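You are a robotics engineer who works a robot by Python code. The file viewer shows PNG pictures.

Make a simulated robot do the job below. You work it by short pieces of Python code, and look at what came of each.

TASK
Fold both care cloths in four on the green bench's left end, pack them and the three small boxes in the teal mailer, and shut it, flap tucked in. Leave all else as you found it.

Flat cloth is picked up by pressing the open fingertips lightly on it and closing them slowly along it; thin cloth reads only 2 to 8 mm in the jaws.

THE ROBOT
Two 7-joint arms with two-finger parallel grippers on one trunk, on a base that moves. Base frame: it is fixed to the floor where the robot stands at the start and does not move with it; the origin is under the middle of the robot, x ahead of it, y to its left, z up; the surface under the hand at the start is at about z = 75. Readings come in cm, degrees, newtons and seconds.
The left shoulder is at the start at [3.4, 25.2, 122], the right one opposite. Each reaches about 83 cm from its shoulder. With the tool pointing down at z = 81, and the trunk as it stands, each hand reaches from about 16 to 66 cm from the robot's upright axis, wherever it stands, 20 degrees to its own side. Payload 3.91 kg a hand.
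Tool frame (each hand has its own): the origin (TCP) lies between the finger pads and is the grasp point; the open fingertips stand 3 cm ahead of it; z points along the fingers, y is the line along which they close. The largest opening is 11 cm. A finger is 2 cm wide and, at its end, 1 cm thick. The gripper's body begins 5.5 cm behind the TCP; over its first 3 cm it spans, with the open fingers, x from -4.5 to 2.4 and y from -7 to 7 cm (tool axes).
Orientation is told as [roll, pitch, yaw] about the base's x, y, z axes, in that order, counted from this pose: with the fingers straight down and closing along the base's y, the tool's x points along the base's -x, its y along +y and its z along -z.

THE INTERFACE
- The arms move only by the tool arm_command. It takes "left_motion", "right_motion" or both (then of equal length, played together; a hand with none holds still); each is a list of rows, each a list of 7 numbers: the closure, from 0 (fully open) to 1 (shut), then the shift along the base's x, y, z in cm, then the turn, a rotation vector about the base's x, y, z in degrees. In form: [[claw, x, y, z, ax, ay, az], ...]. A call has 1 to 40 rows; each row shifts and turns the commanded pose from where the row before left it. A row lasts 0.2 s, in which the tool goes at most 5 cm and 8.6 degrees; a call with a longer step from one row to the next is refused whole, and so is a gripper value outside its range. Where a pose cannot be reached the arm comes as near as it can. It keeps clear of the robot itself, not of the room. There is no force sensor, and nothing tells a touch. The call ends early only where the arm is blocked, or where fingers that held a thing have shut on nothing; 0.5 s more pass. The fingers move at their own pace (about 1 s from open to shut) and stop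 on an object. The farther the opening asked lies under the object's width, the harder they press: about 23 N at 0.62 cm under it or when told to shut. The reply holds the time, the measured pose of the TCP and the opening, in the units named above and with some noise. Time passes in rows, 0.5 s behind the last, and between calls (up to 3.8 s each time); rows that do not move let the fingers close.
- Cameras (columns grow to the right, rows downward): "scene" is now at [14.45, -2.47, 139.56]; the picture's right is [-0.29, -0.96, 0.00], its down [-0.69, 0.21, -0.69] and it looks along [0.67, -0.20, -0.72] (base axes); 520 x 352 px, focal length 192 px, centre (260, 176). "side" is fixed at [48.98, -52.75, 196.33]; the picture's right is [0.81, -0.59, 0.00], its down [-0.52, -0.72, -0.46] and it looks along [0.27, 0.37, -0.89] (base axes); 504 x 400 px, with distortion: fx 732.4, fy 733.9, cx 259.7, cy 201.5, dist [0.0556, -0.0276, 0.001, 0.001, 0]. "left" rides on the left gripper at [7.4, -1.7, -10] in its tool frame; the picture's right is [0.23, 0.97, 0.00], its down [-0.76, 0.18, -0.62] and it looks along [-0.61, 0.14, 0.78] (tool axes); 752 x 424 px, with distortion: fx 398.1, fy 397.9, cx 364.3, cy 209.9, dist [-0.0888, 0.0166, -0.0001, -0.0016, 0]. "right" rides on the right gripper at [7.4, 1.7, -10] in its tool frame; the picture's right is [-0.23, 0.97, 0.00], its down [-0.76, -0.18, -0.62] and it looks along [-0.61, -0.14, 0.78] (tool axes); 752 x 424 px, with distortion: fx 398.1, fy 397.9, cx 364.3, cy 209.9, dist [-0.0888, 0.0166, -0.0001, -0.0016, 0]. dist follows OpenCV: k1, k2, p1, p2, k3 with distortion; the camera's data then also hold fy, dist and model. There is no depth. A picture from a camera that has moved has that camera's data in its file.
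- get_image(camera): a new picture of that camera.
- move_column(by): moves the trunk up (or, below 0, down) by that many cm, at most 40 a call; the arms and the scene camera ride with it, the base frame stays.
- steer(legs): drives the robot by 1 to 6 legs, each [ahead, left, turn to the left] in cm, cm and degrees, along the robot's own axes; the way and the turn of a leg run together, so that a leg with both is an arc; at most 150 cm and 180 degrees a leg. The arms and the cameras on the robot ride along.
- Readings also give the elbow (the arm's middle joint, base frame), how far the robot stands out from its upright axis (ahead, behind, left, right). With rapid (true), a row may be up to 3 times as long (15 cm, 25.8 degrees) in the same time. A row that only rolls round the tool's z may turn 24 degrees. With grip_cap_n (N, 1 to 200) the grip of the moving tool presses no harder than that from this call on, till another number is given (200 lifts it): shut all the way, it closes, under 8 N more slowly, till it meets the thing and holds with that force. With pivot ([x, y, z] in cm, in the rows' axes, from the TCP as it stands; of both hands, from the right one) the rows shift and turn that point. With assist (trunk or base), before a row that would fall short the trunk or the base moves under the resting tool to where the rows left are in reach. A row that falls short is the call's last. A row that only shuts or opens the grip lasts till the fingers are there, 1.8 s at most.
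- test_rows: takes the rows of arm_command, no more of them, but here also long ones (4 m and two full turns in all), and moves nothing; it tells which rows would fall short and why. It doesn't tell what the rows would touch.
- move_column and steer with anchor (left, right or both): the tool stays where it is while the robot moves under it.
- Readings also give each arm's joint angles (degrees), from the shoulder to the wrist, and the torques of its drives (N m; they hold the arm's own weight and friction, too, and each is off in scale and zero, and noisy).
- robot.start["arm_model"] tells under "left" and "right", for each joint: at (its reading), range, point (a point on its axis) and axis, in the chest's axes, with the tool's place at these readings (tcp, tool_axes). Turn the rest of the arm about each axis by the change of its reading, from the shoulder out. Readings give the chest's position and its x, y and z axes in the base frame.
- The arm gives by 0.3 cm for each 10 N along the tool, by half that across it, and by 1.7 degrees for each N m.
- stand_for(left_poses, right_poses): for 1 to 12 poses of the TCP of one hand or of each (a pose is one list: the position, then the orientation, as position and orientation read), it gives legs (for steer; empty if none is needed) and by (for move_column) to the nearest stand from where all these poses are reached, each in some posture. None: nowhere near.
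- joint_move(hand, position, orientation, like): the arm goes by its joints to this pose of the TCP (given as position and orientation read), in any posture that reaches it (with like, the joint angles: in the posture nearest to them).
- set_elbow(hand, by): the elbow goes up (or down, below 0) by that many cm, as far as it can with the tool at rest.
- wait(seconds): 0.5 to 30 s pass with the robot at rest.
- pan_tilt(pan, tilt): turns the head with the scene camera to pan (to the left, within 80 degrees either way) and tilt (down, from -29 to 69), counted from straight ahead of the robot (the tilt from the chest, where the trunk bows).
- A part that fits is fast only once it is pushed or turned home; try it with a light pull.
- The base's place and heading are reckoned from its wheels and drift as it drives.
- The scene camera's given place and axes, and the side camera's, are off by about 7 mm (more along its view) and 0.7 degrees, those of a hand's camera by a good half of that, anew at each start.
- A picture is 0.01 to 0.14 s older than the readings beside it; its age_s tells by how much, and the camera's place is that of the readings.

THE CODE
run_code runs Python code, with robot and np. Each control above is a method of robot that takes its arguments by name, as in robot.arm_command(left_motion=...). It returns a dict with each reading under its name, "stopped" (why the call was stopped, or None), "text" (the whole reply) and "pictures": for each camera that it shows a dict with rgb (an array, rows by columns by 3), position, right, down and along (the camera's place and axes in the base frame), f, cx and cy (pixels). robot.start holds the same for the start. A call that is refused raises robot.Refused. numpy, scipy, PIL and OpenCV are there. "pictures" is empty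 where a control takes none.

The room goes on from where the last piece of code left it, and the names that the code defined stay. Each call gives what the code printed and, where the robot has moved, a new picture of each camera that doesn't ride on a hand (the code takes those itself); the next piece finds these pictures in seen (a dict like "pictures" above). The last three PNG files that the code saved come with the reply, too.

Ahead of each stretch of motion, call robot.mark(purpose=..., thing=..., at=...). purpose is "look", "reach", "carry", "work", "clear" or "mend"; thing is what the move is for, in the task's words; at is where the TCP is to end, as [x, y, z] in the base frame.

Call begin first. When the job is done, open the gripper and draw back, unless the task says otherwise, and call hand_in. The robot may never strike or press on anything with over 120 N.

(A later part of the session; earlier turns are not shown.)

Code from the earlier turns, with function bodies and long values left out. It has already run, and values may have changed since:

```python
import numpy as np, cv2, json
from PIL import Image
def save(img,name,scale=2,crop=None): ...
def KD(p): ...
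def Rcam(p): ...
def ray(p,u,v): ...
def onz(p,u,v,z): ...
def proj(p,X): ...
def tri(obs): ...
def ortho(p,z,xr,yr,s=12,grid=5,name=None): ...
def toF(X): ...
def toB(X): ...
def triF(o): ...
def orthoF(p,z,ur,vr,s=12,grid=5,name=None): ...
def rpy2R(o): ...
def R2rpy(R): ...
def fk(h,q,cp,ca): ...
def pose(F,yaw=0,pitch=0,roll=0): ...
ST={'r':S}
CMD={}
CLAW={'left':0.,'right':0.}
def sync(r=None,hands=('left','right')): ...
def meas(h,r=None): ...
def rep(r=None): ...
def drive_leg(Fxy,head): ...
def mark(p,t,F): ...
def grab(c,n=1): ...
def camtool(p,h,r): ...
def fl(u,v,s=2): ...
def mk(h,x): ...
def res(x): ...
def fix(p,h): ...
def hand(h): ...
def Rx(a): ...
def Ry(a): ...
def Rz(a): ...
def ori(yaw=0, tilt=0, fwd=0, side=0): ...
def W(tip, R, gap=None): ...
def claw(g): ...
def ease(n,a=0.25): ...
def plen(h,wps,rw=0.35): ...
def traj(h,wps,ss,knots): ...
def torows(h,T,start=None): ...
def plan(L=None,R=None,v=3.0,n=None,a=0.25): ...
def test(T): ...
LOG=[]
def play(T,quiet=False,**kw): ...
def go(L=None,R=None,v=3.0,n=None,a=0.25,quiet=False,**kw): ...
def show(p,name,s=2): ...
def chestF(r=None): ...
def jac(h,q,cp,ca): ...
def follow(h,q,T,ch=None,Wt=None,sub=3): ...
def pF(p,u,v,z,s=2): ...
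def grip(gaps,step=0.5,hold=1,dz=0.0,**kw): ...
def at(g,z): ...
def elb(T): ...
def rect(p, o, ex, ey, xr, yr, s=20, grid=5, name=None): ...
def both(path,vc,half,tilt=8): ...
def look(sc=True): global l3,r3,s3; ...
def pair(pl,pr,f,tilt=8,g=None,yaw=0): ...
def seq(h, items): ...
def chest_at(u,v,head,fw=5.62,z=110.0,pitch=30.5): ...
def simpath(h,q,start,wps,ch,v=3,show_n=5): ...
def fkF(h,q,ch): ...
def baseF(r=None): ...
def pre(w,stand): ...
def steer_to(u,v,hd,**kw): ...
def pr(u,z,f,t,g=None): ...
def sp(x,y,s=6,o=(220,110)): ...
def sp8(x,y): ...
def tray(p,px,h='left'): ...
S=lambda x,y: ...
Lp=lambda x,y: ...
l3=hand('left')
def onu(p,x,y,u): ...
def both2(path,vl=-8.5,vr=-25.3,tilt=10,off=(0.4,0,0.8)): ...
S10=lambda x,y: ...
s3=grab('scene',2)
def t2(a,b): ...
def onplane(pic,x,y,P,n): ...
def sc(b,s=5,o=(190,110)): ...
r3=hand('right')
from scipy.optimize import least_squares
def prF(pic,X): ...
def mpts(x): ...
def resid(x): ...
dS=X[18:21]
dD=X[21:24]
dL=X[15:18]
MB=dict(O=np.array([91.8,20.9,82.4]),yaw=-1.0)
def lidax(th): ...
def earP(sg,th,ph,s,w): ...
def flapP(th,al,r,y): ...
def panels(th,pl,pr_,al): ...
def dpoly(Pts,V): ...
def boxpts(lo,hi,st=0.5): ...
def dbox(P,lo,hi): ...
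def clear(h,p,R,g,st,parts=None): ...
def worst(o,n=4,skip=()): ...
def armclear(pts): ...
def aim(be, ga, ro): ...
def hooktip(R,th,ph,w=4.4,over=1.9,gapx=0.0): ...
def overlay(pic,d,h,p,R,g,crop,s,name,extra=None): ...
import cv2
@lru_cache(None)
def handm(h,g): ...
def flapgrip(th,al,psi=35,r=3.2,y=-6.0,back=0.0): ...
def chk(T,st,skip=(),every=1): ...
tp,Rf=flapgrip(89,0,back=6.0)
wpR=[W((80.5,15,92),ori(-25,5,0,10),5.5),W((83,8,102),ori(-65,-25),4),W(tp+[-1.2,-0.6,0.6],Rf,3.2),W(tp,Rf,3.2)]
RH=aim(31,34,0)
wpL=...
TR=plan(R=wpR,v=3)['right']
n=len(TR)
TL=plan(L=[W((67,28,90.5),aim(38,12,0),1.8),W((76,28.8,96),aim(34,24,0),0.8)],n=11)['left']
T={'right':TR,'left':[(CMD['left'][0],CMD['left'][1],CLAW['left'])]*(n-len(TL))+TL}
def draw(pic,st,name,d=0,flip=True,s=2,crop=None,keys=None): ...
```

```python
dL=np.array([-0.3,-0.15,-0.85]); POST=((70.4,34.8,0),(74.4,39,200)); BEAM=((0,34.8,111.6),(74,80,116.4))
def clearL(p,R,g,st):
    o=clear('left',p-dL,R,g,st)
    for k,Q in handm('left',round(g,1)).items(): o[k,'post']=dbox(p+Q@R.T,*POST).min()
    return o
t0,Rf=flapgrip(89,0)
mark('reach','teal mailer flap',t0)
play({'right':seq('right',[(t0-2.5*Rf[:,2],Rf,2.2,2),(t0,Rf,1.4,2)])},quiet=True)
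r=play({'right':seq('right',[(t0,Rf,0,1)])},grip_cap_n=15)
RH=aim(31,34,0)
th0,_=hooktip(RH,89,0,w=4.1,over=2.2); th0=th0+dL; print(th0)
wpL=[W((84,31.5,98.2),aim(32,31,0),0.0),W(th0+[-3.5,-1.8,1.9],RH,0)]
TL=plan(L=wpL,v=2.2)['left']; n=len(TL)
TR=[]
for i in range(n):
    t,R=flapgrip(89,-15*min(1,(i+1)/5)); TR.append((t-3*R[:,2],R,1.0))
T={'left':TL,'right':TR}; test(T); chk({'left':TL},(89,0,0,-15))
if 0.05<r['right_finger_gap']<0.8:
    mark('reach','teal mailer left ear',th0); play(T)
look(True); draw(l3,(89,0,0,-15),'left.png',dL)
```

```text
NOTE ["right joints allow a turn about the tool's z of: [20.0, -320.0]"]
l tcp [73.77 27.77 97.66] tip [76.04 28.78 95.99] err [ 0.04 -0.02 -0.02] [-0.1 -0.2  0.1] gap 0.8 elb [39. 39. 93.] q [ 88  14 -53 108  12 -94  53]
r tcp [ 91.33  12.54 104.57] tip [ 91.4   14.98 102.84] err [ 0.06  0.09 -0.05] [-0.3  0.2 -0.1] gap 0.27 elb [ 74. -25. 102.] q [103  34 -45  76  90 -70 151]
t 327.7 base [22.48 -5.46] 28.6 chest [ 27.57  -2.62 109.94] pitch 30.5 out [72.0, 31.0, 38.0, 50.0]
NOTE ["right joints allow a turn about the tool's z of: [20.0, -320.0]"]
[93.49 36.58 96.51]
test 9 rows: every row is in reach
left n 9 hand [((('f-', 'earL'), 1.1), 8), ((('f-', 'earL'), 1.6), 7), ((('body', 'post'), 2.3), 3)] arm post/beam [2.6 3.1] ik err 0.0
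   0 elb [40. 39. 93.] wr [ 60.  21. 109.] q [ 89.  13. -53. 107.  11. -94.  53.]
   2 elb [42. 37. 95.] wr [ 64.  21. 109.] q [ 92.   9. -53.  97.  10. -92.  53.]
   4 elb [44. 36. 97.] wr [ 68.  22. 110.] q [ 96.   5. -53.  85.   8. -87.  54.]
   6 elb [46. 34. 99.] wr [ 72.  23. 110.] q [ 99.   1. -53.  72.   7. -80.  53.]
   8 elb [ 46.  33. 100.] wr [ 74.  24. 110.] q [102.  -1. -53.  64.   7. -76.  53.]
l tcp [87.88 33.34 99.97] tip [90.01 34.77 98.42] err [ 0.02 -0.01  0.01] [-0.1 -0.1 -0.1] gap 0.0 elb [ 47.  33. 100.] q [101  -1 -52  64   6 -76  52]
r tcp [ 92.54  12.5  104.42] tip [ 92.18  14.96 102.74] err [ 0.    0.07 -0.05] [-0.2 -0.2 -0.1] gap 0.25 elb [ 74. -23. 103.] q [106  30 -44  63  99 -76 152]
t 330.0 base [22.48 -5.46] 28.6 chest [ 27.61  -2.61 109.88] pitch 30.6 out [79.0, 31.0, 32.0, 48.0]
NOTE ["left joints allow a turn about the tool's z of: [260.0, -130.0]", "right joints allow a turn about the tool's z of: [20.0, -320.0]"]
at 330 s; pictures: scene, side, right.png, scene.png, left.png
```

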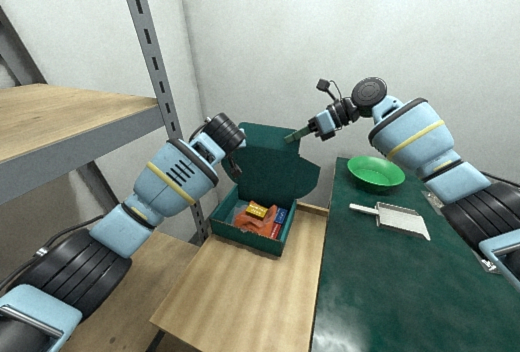

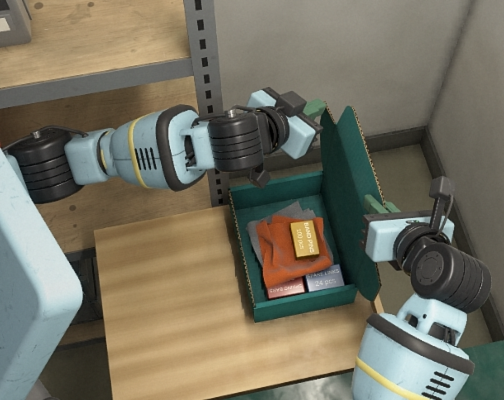

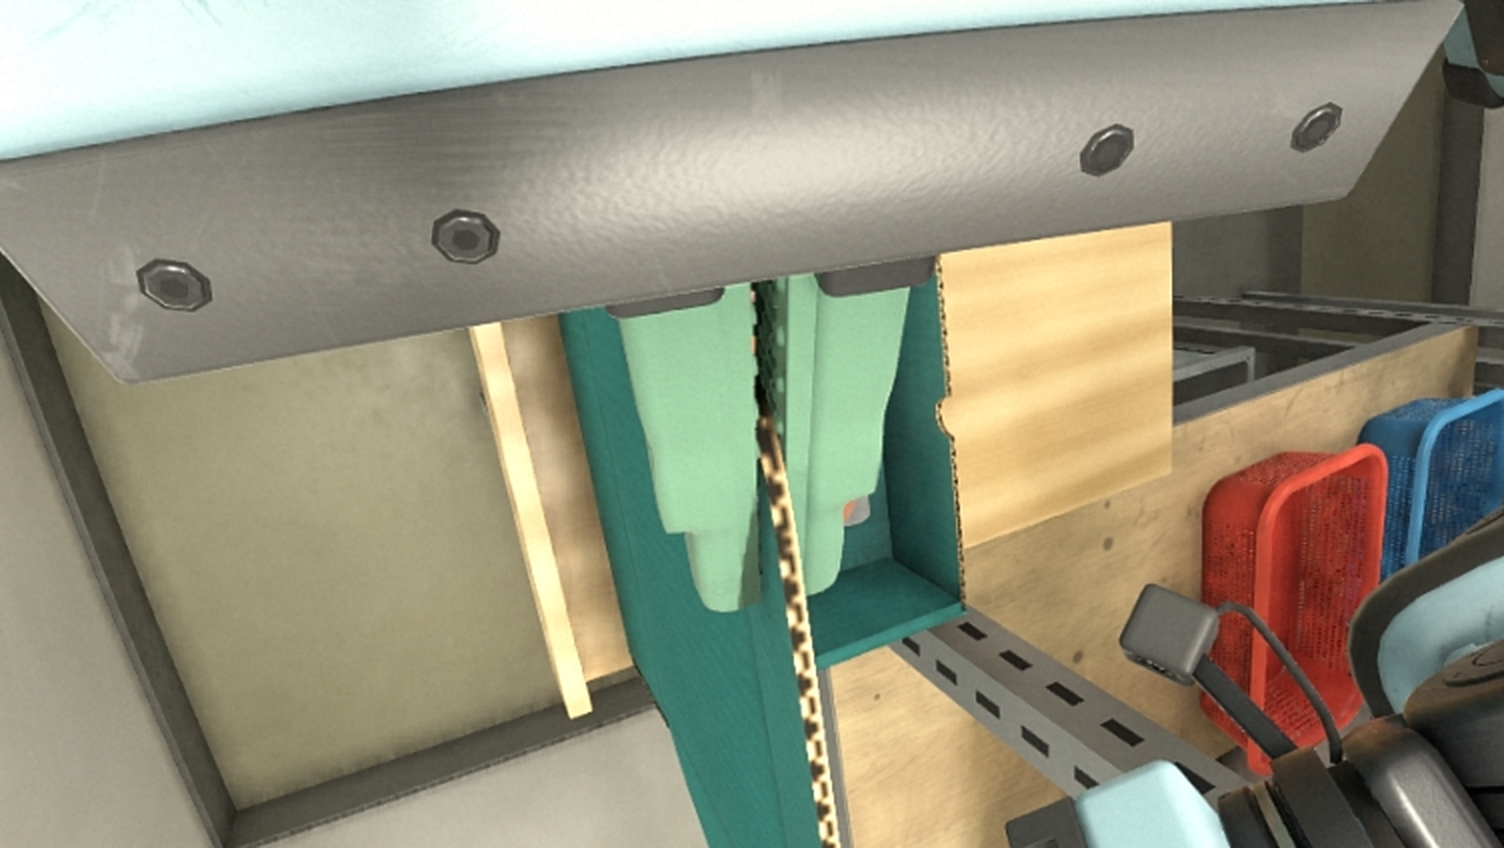

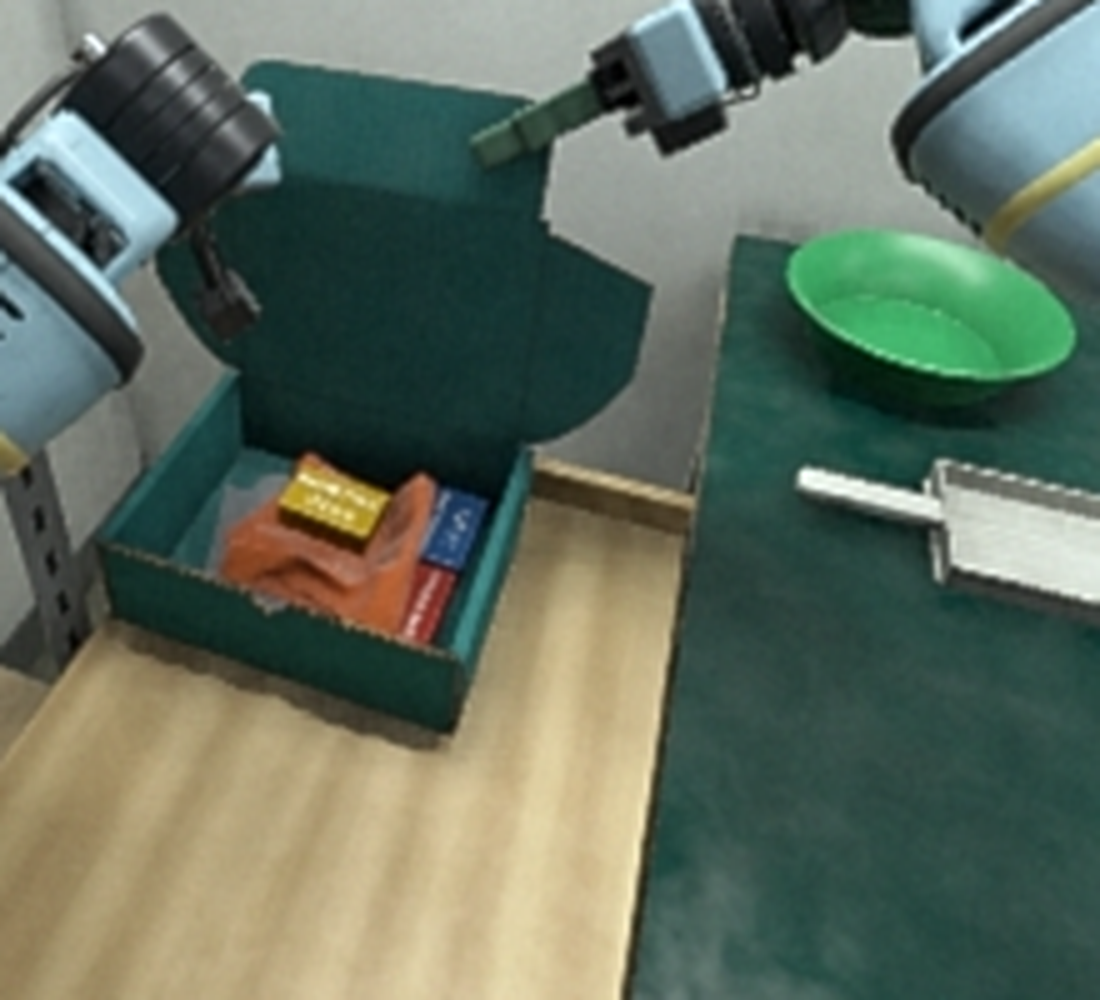

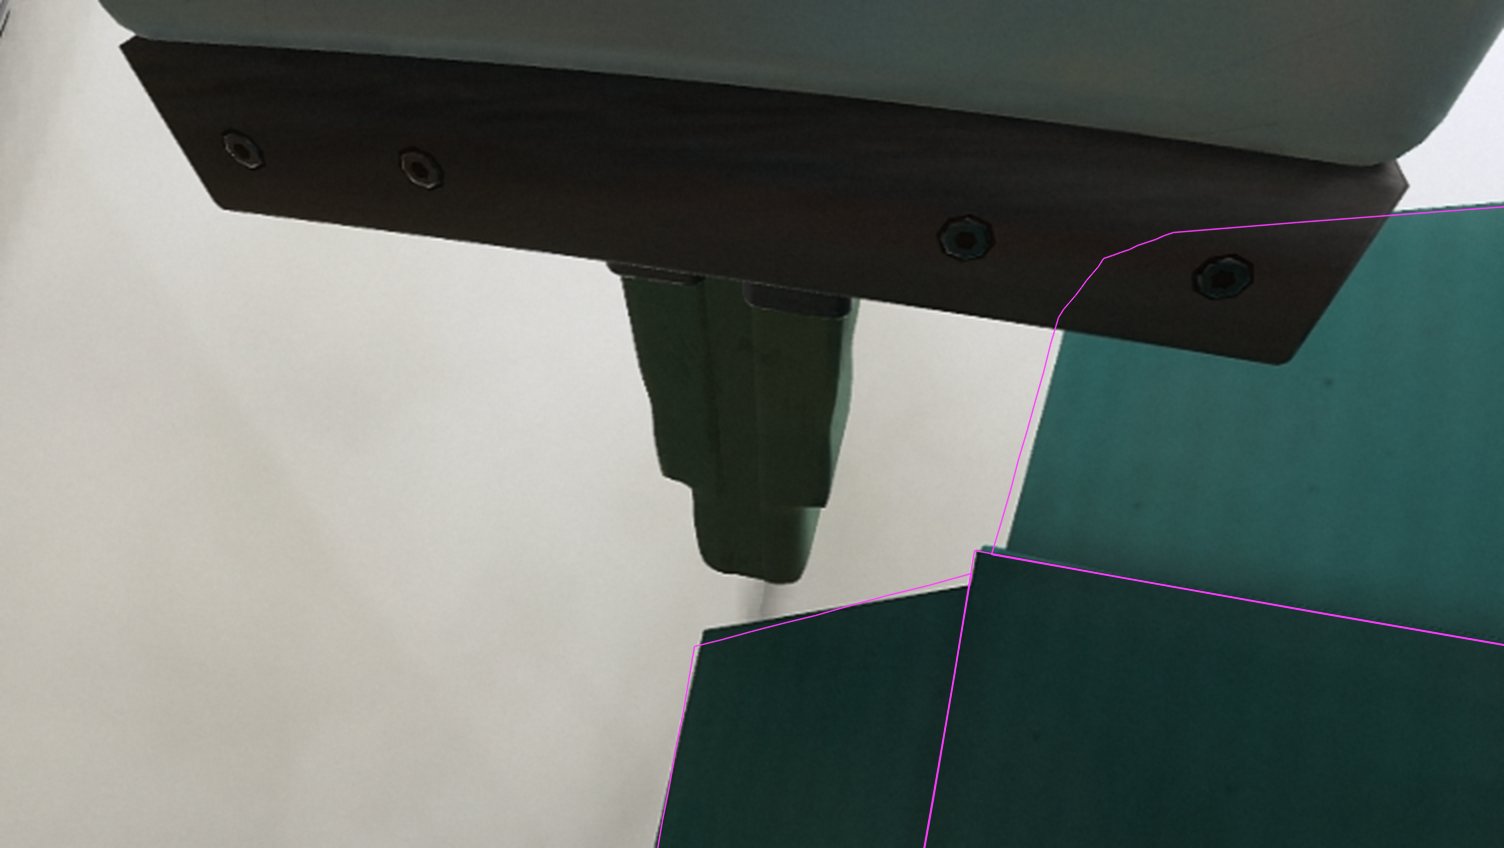

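```python
EAR=np.array([(0.3,0),(0.6,1.8),(1.7,3.1),(4.5,5.0),(7.6,6.45),(14.35,6.4),(16.65,0)])
def hooktip(R,th,ph,w=4.2,over=2.2,gapx=0.0):
    C=earP(1,th,ph,16.65-w*2.3/6.4,w); e=earP(1,th,ph,14.35,6.4)-earP(1,th,ph,16.65,0); d=R[:,2]
    n=np.cross(d,e); n/=np.linalg.norm(n)
    e_,b,nn=lidax(th); t=-np.sin(np.radians(ph))*b+np.cos(np.radians(ph))*nn
    if n@t>0: n=-n
    return C+n*(abs(n@R[:,0])*0.95+abs(n@R[:,1])*0.95+0.05+gapx)+over*d+dL
th0=hooktip(RH,89,0)
items=[(th0+[-1.3,-0.6,1.8],RH,None,1),(th0+[0,0,1.4],RH,None,1),(th0+[0,0,0.5],RH,None,1),(th0,RH,None,1)]+[(hooktip(RH,89,ph),RH,None,1) for ph in (6,14,23,32,41,48)]
T={'left':seq('left',items)}; test(T)
o=follow('left',ST['r']['left_joint angles'],T['left']); print(np.array([armclear(a[1]) for a in o]).min(0),[i[0].round(1) for i in items])
mark('work','teal mailer left ear',items[-1][0])
play(T); look(True); draw(l3,(89,48,0,-15),'left.png',dL)
sd=grab('side',3); draw(sd,(89,48,0,-15),'scene.png',dD,False,5,(220,70,420,330))
```

```text
test 10 rows: every row is in reach
[1.2 2.4] [array([92.2, 35.9, 98.2]), array([93.5, 36.5, 97.8]), array([93.5, 36.5, 96.9]), array([93.5, 36.5, 96.4]), array([93. , 36.6, 96.5]), array([92.4, 36.6, 96.5]), array([91.8, 36.5, 96.5]), array([91.1, 36.3, 96.5]), array([90.5, 36. , 96.5]), array([90.1, 35.7, 96.5])]
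l tcp [87.99 34.51 98.28] tip [90.13 35.96 96.76] err [0.   0.26 0.21] [ 0.3 -0.4  0.1] gap 0.0 elb [46. 34. 99.] q [100   0 -53  63   6 -73  53]
r tcp [ 92.43  12.33 104.45] tip [ 92.02  14.78 102.76] err [-0.11 -0.1  -0.02] [-0.4 -0.1  0.8] gap 0.38 elb [ 74. -23. 103.] q [106  30 -44  62 100 -77 150]
t 332.5 base [22.48 -5.46] 28.6 chest [ 27.55  -2.63 109.93] pitch 30.5 out [80.0, 31.0, 32.0, 48.0]
NOTE ["left joints allow a turn about the tool's z of: [270.0, -140.0]"]
at 333 s; pictures: scene, side, right.png, left.png, scene.png
```

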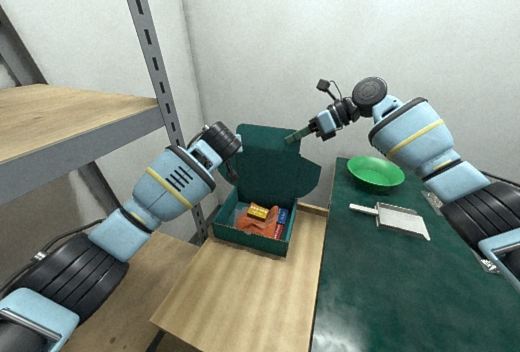

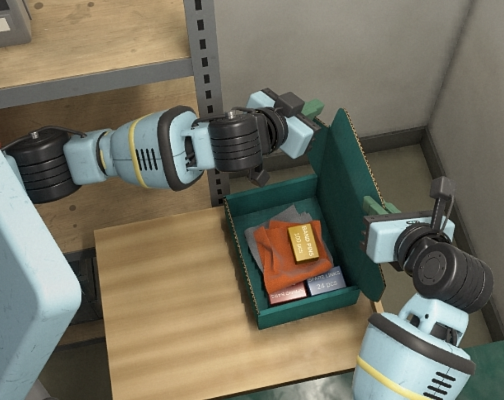

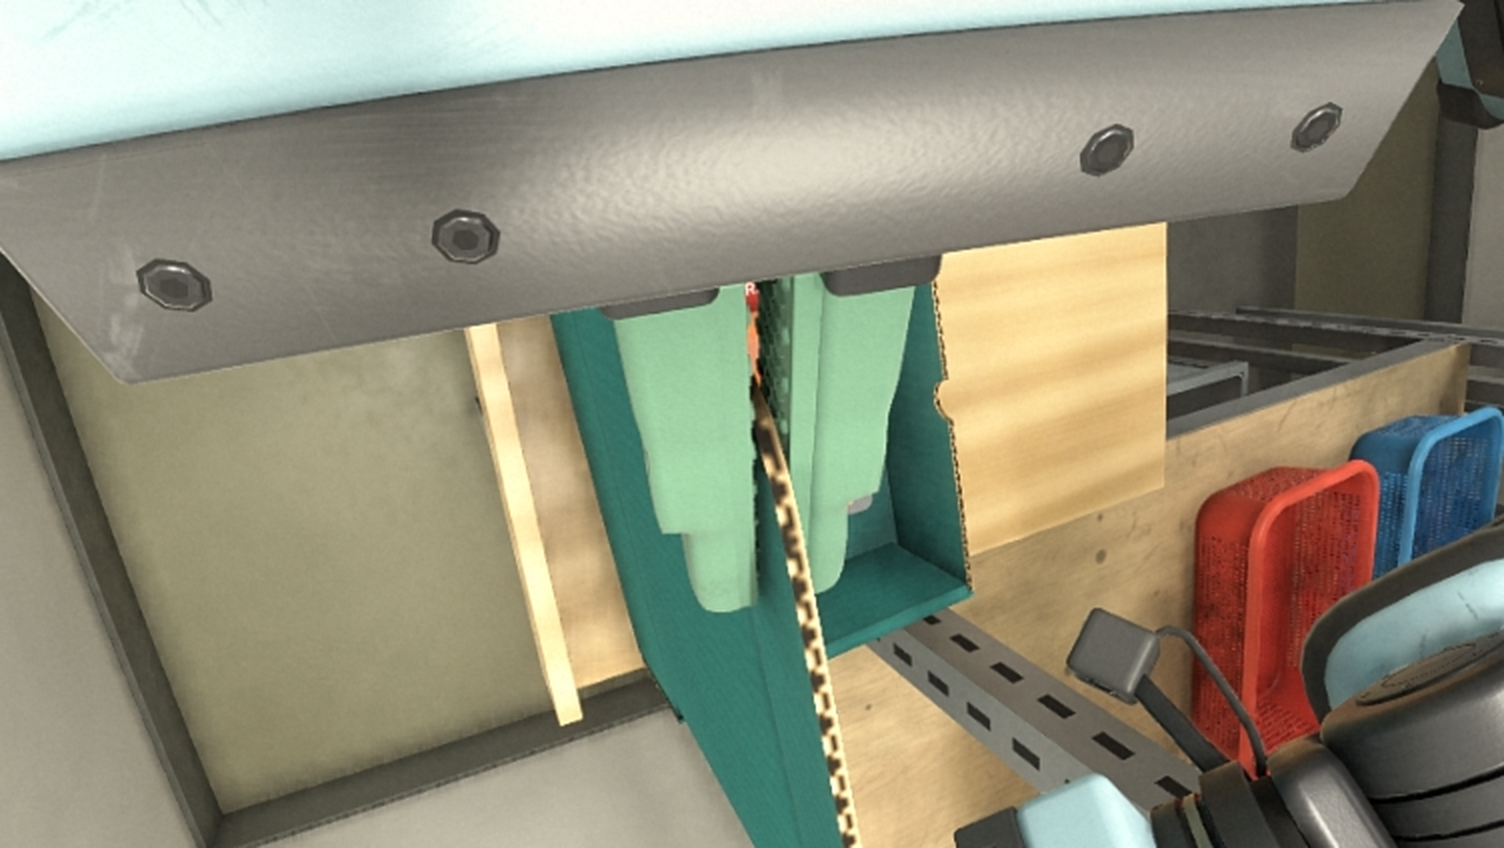

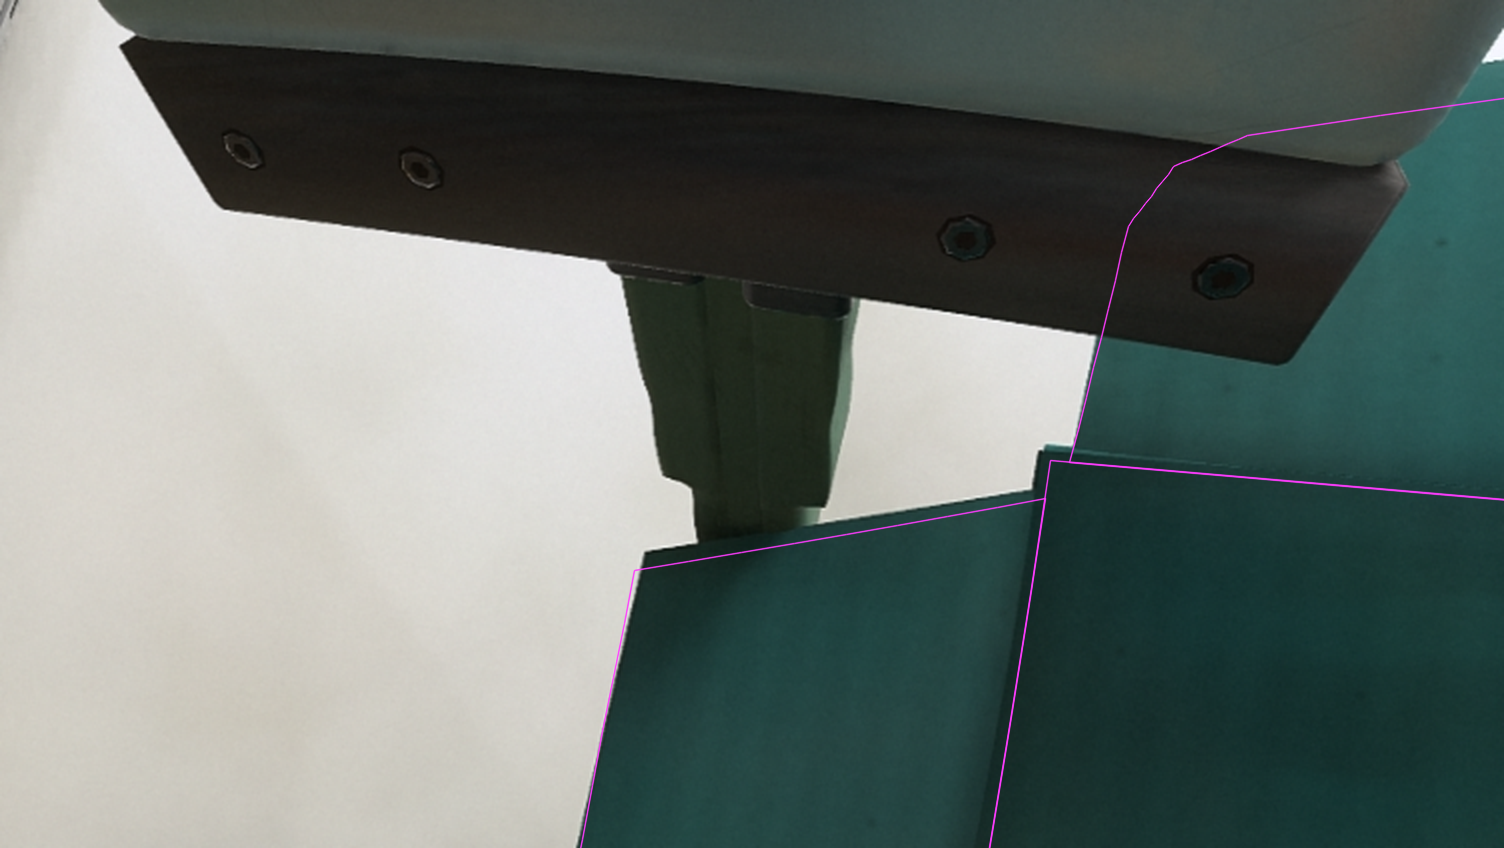

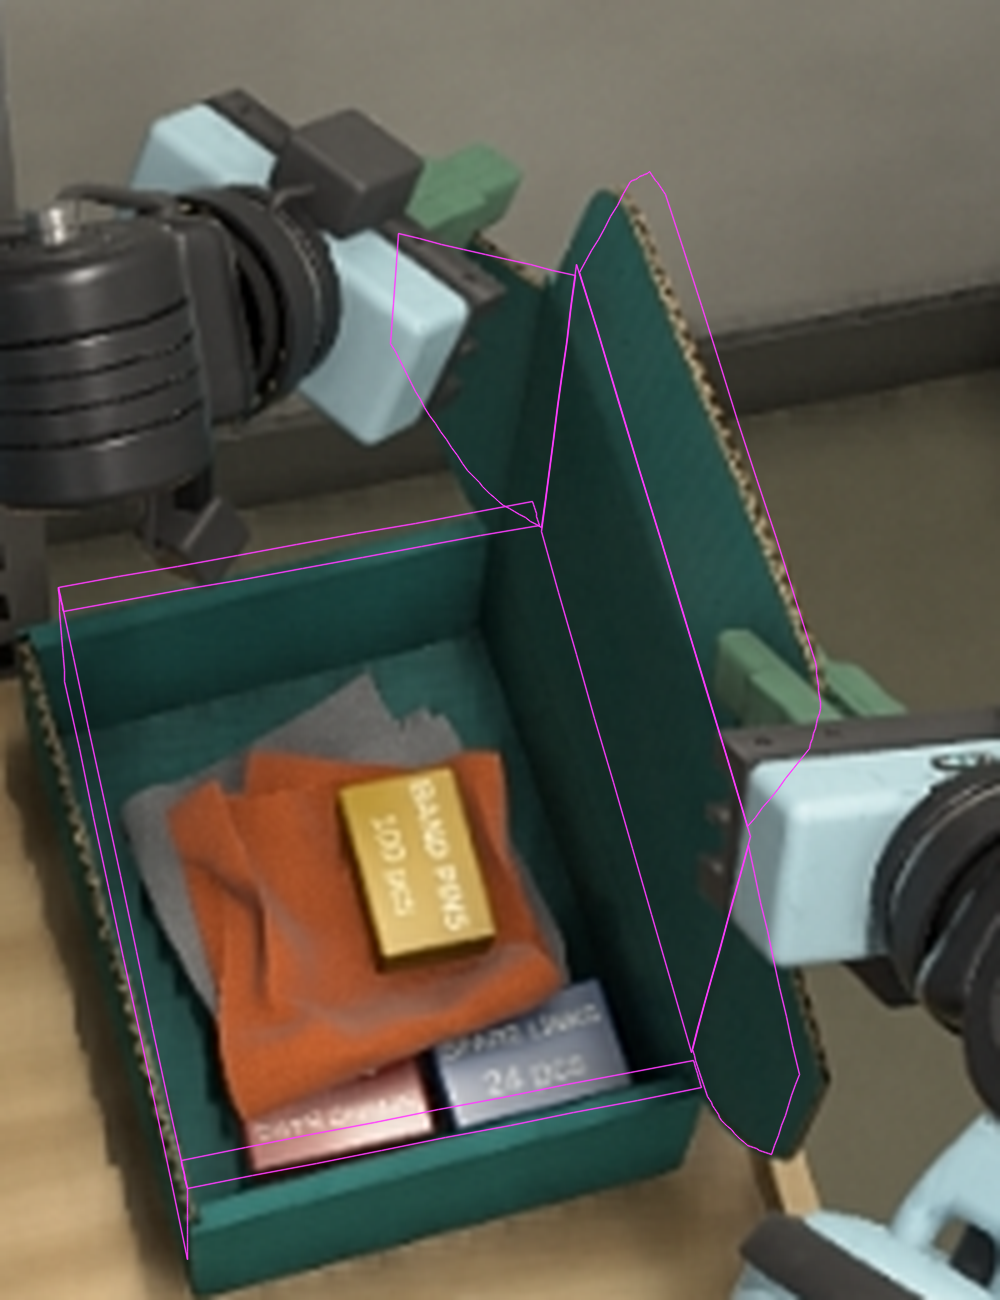

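```python
def kp(x):
    sv=dict(MB); MB['O']=np.array([x[0],x[1],82.4]); MB['yaw']=x[2]; th,pl,pr_,al=x[3:7]; Q=Rz(x[2]); O=MB['O']; P={}
    for k,sg,ph in(('L',1,pl),('R',-1,pr_)):
        P['Ft'+k]=O+Q@[-17.5,sg*11.45,0]; P['Fb'+k]=O+Q@[-17.5,sg*11.45,-7.33]; P['Bt'+k]=O+Q@[-0.2,sg*11.45,0]; P['Bb'+k]=O+Q@[-0.2,sg*11.45,-7.33]
        P['Et'+k]=earP(sg,th,ph,14.35,6.4); P['Ek'+k]=earP(sg,th,ph,7.6,6.45); P['Ec'+k]=earP(sg,th,ph,16.65,0); P['Lt'+k]=earP(sg,th,0,17.35,0.05)
        P['Fl'+k]=flapP(th,al,6.1,sg*9.3)
    MB.update(sv); return P
STATE=np.array([91.8,20.9,-1,89,0,0,-15.])
def fitm(obs,free=range(7),x0=None,setit=True):
    global STATE
    x0=np.array(STATE if x0 is None else x0,float); free=list(free)
    def res(y):
        x=x0.copy(); x[free]=y; P=kp(x); o=[]
        for c,k,q in obs:
            pic,d,qq,sg={'l':(l3,dL,None,2.5),'r':(r3,0,None,2.5),'d':(sd,dD,0,0.7),'s':(s3,dS,0,0.7)}[c]
            o+=list((prF(pic,P[k]+d)-(fl(*q) if qq is None else q))/sg)
        return np.r_[o,(y-x0[free])*0.003]
    s=least_squares(res,x0[free]); x=x0.copy(); x[free]=s.x
    print('u,v,yaw,lid,earL,earR,flap',x.round(1),'rms',np.sqrt(np.mean(s.fun**2)).round(2))
    if setit: STATE=x; MB['O']=np.array([x[0],x[1],82.4]); MB['yaw']=x[2]
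    return x
D5=lambda x,y:sp(x,y,5,(220,70)); S5=lambda x,y:sp(x,y,5,(190,110))
fitm([('d','FtL',D5(22,632)),('d','FtR',D5(197,1222)),('d','BtR',D5(703,1100)),('d','EcL',D5(548,285)),('d','EtR',D5(828,1080)),('d','EkR',D5(790,1160)),('l','EtL',(645,552)),('l','EcL',(1033,490)),('l','LtL',(1039,451)),('r','FtL',(972,593))],[0,1,2,3,4])
def wrench(h,r0,r1):
    t,Rt,pts,J=jac(h,np.array(r1[h+'_joint angles'],float),*chestF()); dt=np.array(r1[h+'_joint torques'])-np.array(r0[h+'_joint torques'])
    Js=J*np.r_[.01,.01,.01,1,1,1][:,None]; w=np.linalg.lstsq(np.r_[Js.T,np.diag([.01,.01,.01,.3,.3,.3])],np.r_[dt,np.zeros(6)],rcond=None)[0]
    print(h,'dtau',dt.round(2),'hand pushes with',w.round(2))
wrench('left',LOG[-2],LOG[-1]); wrench('right',LOG[-2],LOG[-1])
draw(sd,tuple(STATE[3:]),'scene.png',dD,False,5,(220,70,420,330))
```

```text
u,v,yaw,lid,earL,earR,flap [ 91.1  20.6   2.8  90.6  19.2   0.  -15. ] rms 0.75
left dtau [-3.84 -3.01 -1.85 -0.01  1.67 -0.3  -0.09] hand pushes with [-0.28 -4.8  -4.56 -0.19  0.44 -0.09]
right dtau [ 1.31 -1.21 -0.1  -0.62 -0.47  1.11  0.23] hand pushes with [ 6.18  7.01  2.08 -0.71  0.15  0.  ]
at 333 s; pictures: scene.png
```

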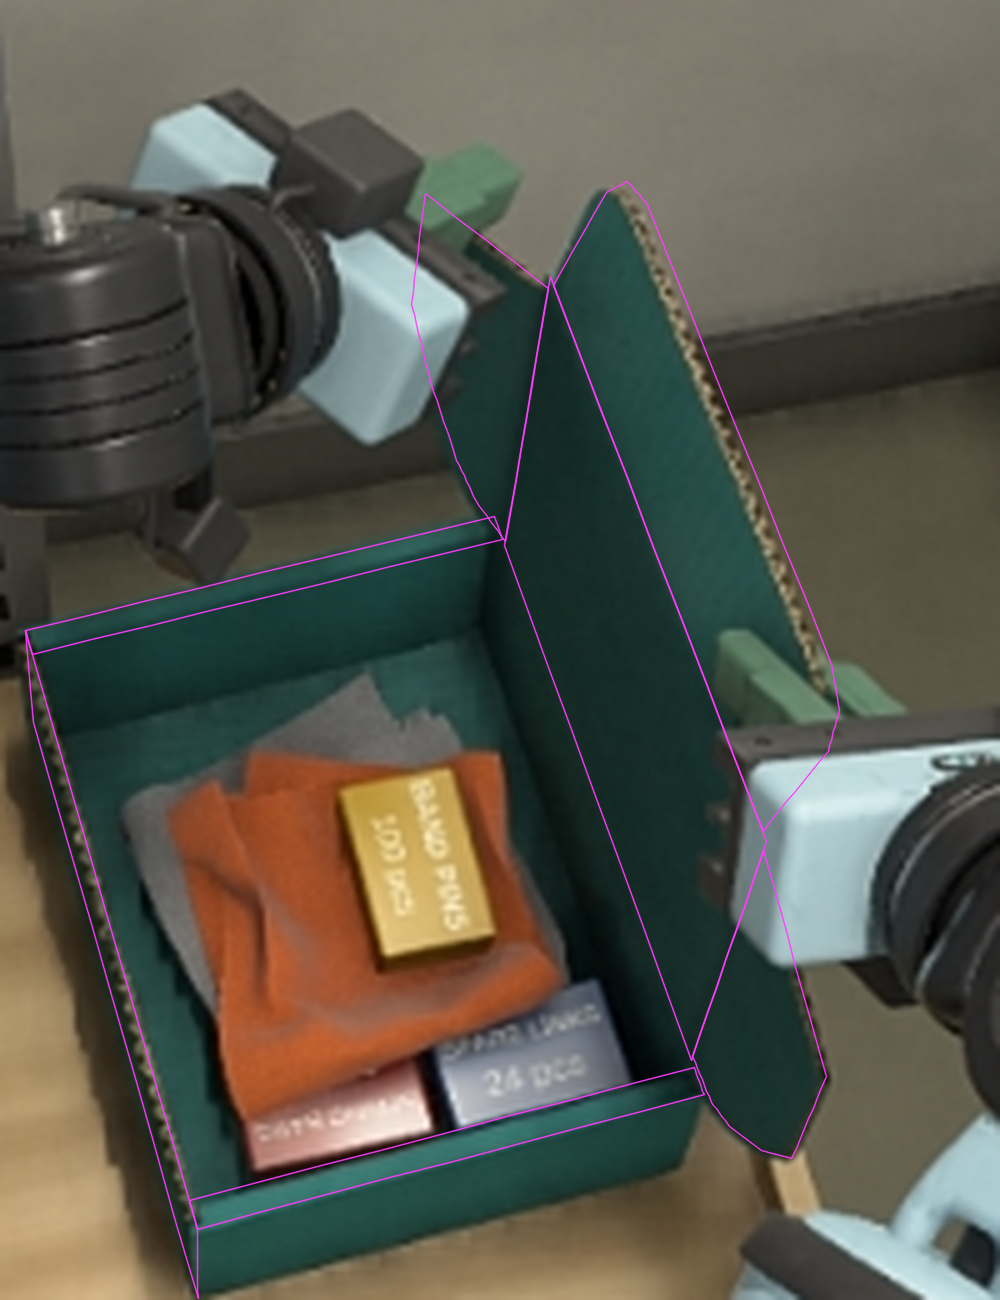

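```python
p,R=meas('left'); tip=p+3*R[:,2]; print('tip',tip.round(2),'model',hooktip(RH,90.6,19).round(2))
# where the finger meets the edge
o=clearL(p,R,0.1,(90.6,19,0,-15)); print(worst(o,4))
def hold(h,n): return [(CMD[h][0],CMD[h][1],CLAW[h])]*n
items=[(hooktip(RH,90.6,ph,w=4.3,over=2.2)+[0,0,-0.1],RH,None,1) for ph in (34,42,50,58,66)]
print([i[0].round(1) for i in items])
TL=hold('left',1)+seq('left',items)
mark('work','teal mailer left ear',items[-1][0])
play({'left':TL,'right':hold('right',len(TL))},grip_cap_n=200)
def views(st=None):
    global sd
    look(True); sd=grab('side',3); st=tuple(STATE[3:]) if st is None else st
    draw(r3,st,'right.png'); draw(l3,st,'left.png',dL); draw(sd,st,'side.png',dD,False,5,(220,70,420,330))
wrench('left',LOG[-3],LOG[-1]); wrench('right',LOG[-3],LOG[-1])
views((90.6,66,0,-15))
```

```text
tip [90.13 35.96 96.76] model [90.77 36.19 96.55]
[(('f-', 'earL'), -0.1), (('f+', 'earL'), -0.0), (('body', 'post'), 2.8), (('f-', 'lid'), 2.9)]
[array([89.7, 35.9, 96.5]), array([89.2, 35.6, 96.5]), array([88.7, 35.2, 96.5]), array([88.3, 34.8, 96.5]), array([88. , 34.3, 96.4])]
l tcp [85.9  32.98 98.28] tip [88.04 34.42 96.76] err [0.04 0.11 0.32] [ 0.1 -0.5  0.1] gap 0.0 elb [45. 34. 98.] q [ 98   2 -53  71   5 -78  55]
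r tcp [ 92.37  12.34 104.45] tip [ 91.94  14.79 102.77] err [-0.17 -0.09 -0.02] [-0.2  0.1  1.3] gap 0.34 elb [ 74. -23. 103.] q [106  30 -44  61 100 -77 150]
t 334.0 base [22.48 -5.46] 28.6 chest [ 27.54  -2.66 109.92] pitch 30.5 out [77.0, 31.0, 32.0, 48.0]
NOTE ["left joints allow a turn about the tool's z of: [280.0, -130.0]", "right joints allow a turn about the tool's z of: [20.0, -320.0]"]
left dtau [-5.36 -1.73 -1.38 -1.47  1.33 -0.7  -0.14] hand pushes with [ 1.64 -3.1  -6.83 -0.39  0.43  0.28]
right dtau [ 1.11 -0.46  0.26 -1.2  -0.59  1.28  0.34] hand pushes with [ 7.55  6.38  1.81 -0.51  0.29 -0.02]
at 334 s; pictures: scene, side, right.png, left.png, side.png
```

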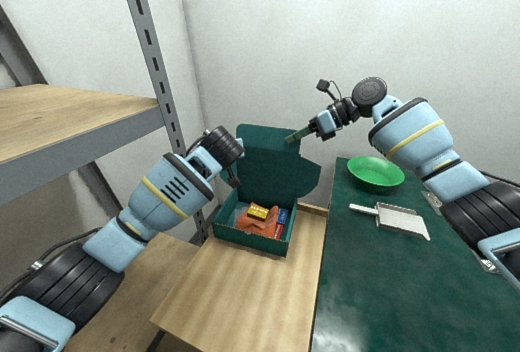

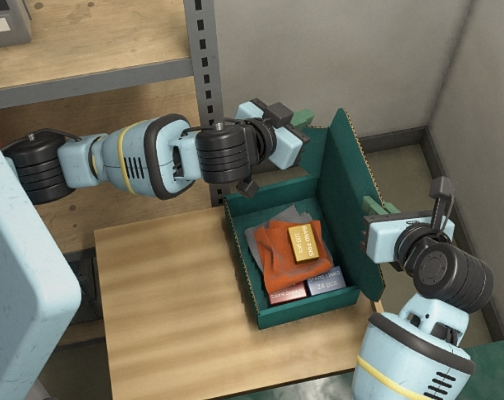

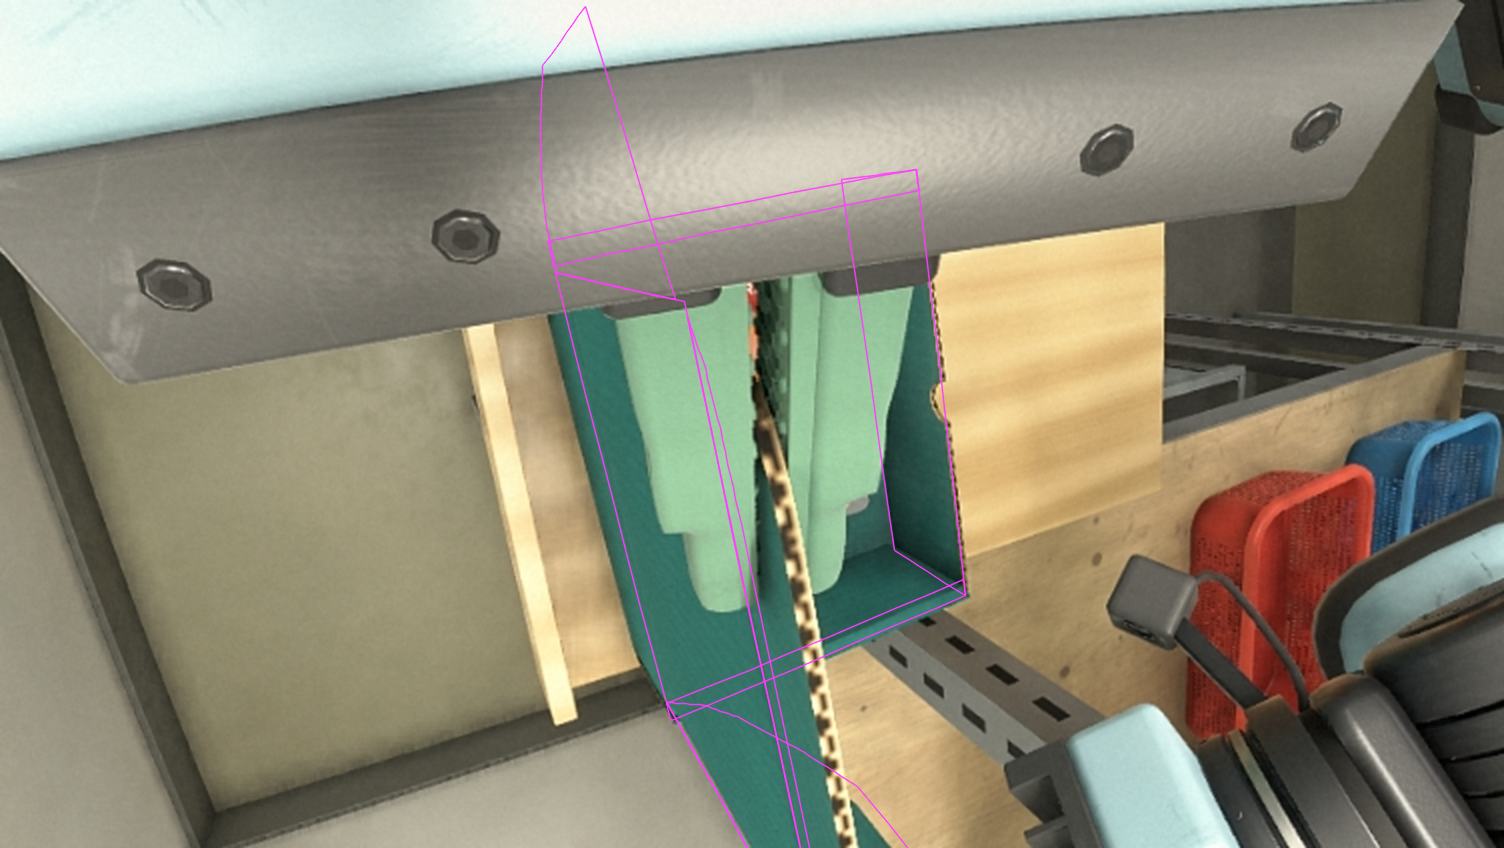

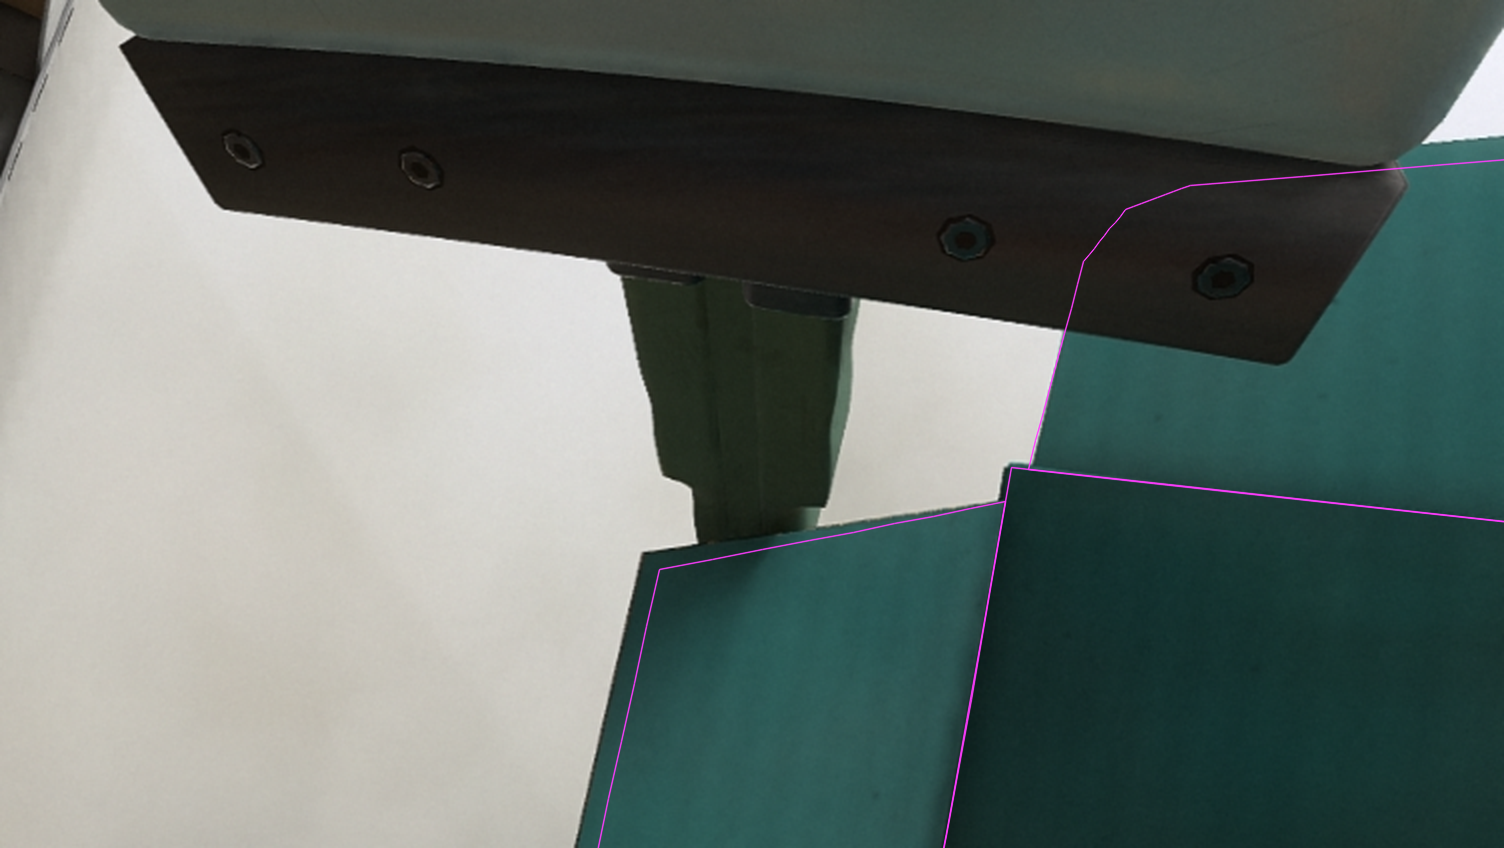

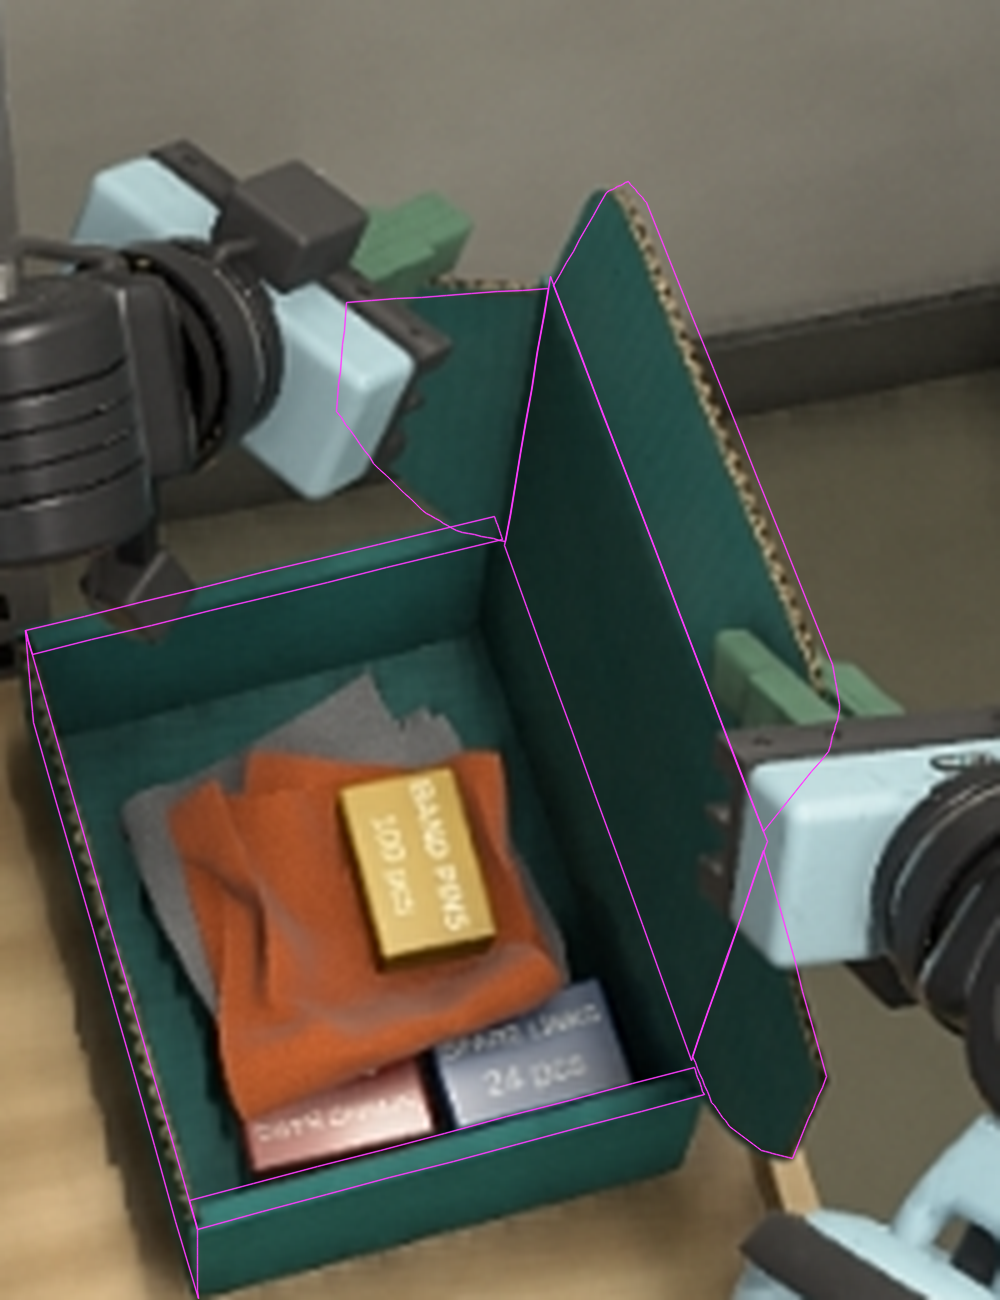

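```python
items=[(hooktip(RH,90.6,ph,w=4.3,over=2.1)+[0,0,-0.05],RH,None,1) for ph in (76,87,98,108,116,121)]
T={'left':seq('left',items)}
print([i[0].round(1) for i in items], worst(clearL(*T['left'][-1][:2],0.1,(90.6,118,0,-15)),3,[('f+','earL'),('f-','earL')]))
mark('work','teal mailer left ear',items[-1][0])
play(T); wrench('left',LOG[-4],LOG[-1]); wrench('right',LOG[-4],LOG[-1])
views((90.6,118,0,-15))
```

```text
[array([87.6, 33.6, 96.4]), array([87.4, 32.9, 96.3]), array([87.3, 32.1, 96.1]), array([87.4, 31.3, 95.9]), array([87.6, 30.6, 95.7]), array([87.8, 30.2, 95.6])] [(('f-', 'lid'), 1.6), (('f+', 'lid'), 2.1), (('f-', 'flap'), 2.8)]
l tcp [85.6  28.86 97.5 ] tip [87.74 30.3  95.97] err [-0.03  0.14  0.39] [-0.1 -0.4  0.1] gap 0.0 elb [46. 32. 97.] q [ 97  -1 -56  73   3 -81  58]
r tcp [ 92.48  12.35 104.48] tip [ 92.08  14.81 102.81] err [-0.06 -0.08  0.01] [ 0.1 -0.3  0.7] gap 0.23 elb [ 74. -23. 103.] q [106  30 -44  62 100 -76 150]
t 335.7 base [22.48 -5.46] 28.6 chest [ 27.52  -2.66 109.98] pitch 30.5 out [75.0, 31.0, 32.0, 48.0]
NOTE ["left joints allow a turn about the tool's z of: [280.0, -110.0]"]
left dtau [-5.67 -2.32 -1.16 -1.67  1.33 -0.4  -0.08] hand pushes with [ 4.67 -4.11 -7.57 -0.51  0.46  0.59]
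right dtau [ 1.63 -0.76  0.04 -0.61 -0.29  0.68  0.19] hand pushes with [ 6.11  5.53  2.92 -0.89  0.3   0.28]
at 336 s; pictures: scene, side, right.png, left.png, side.png
```

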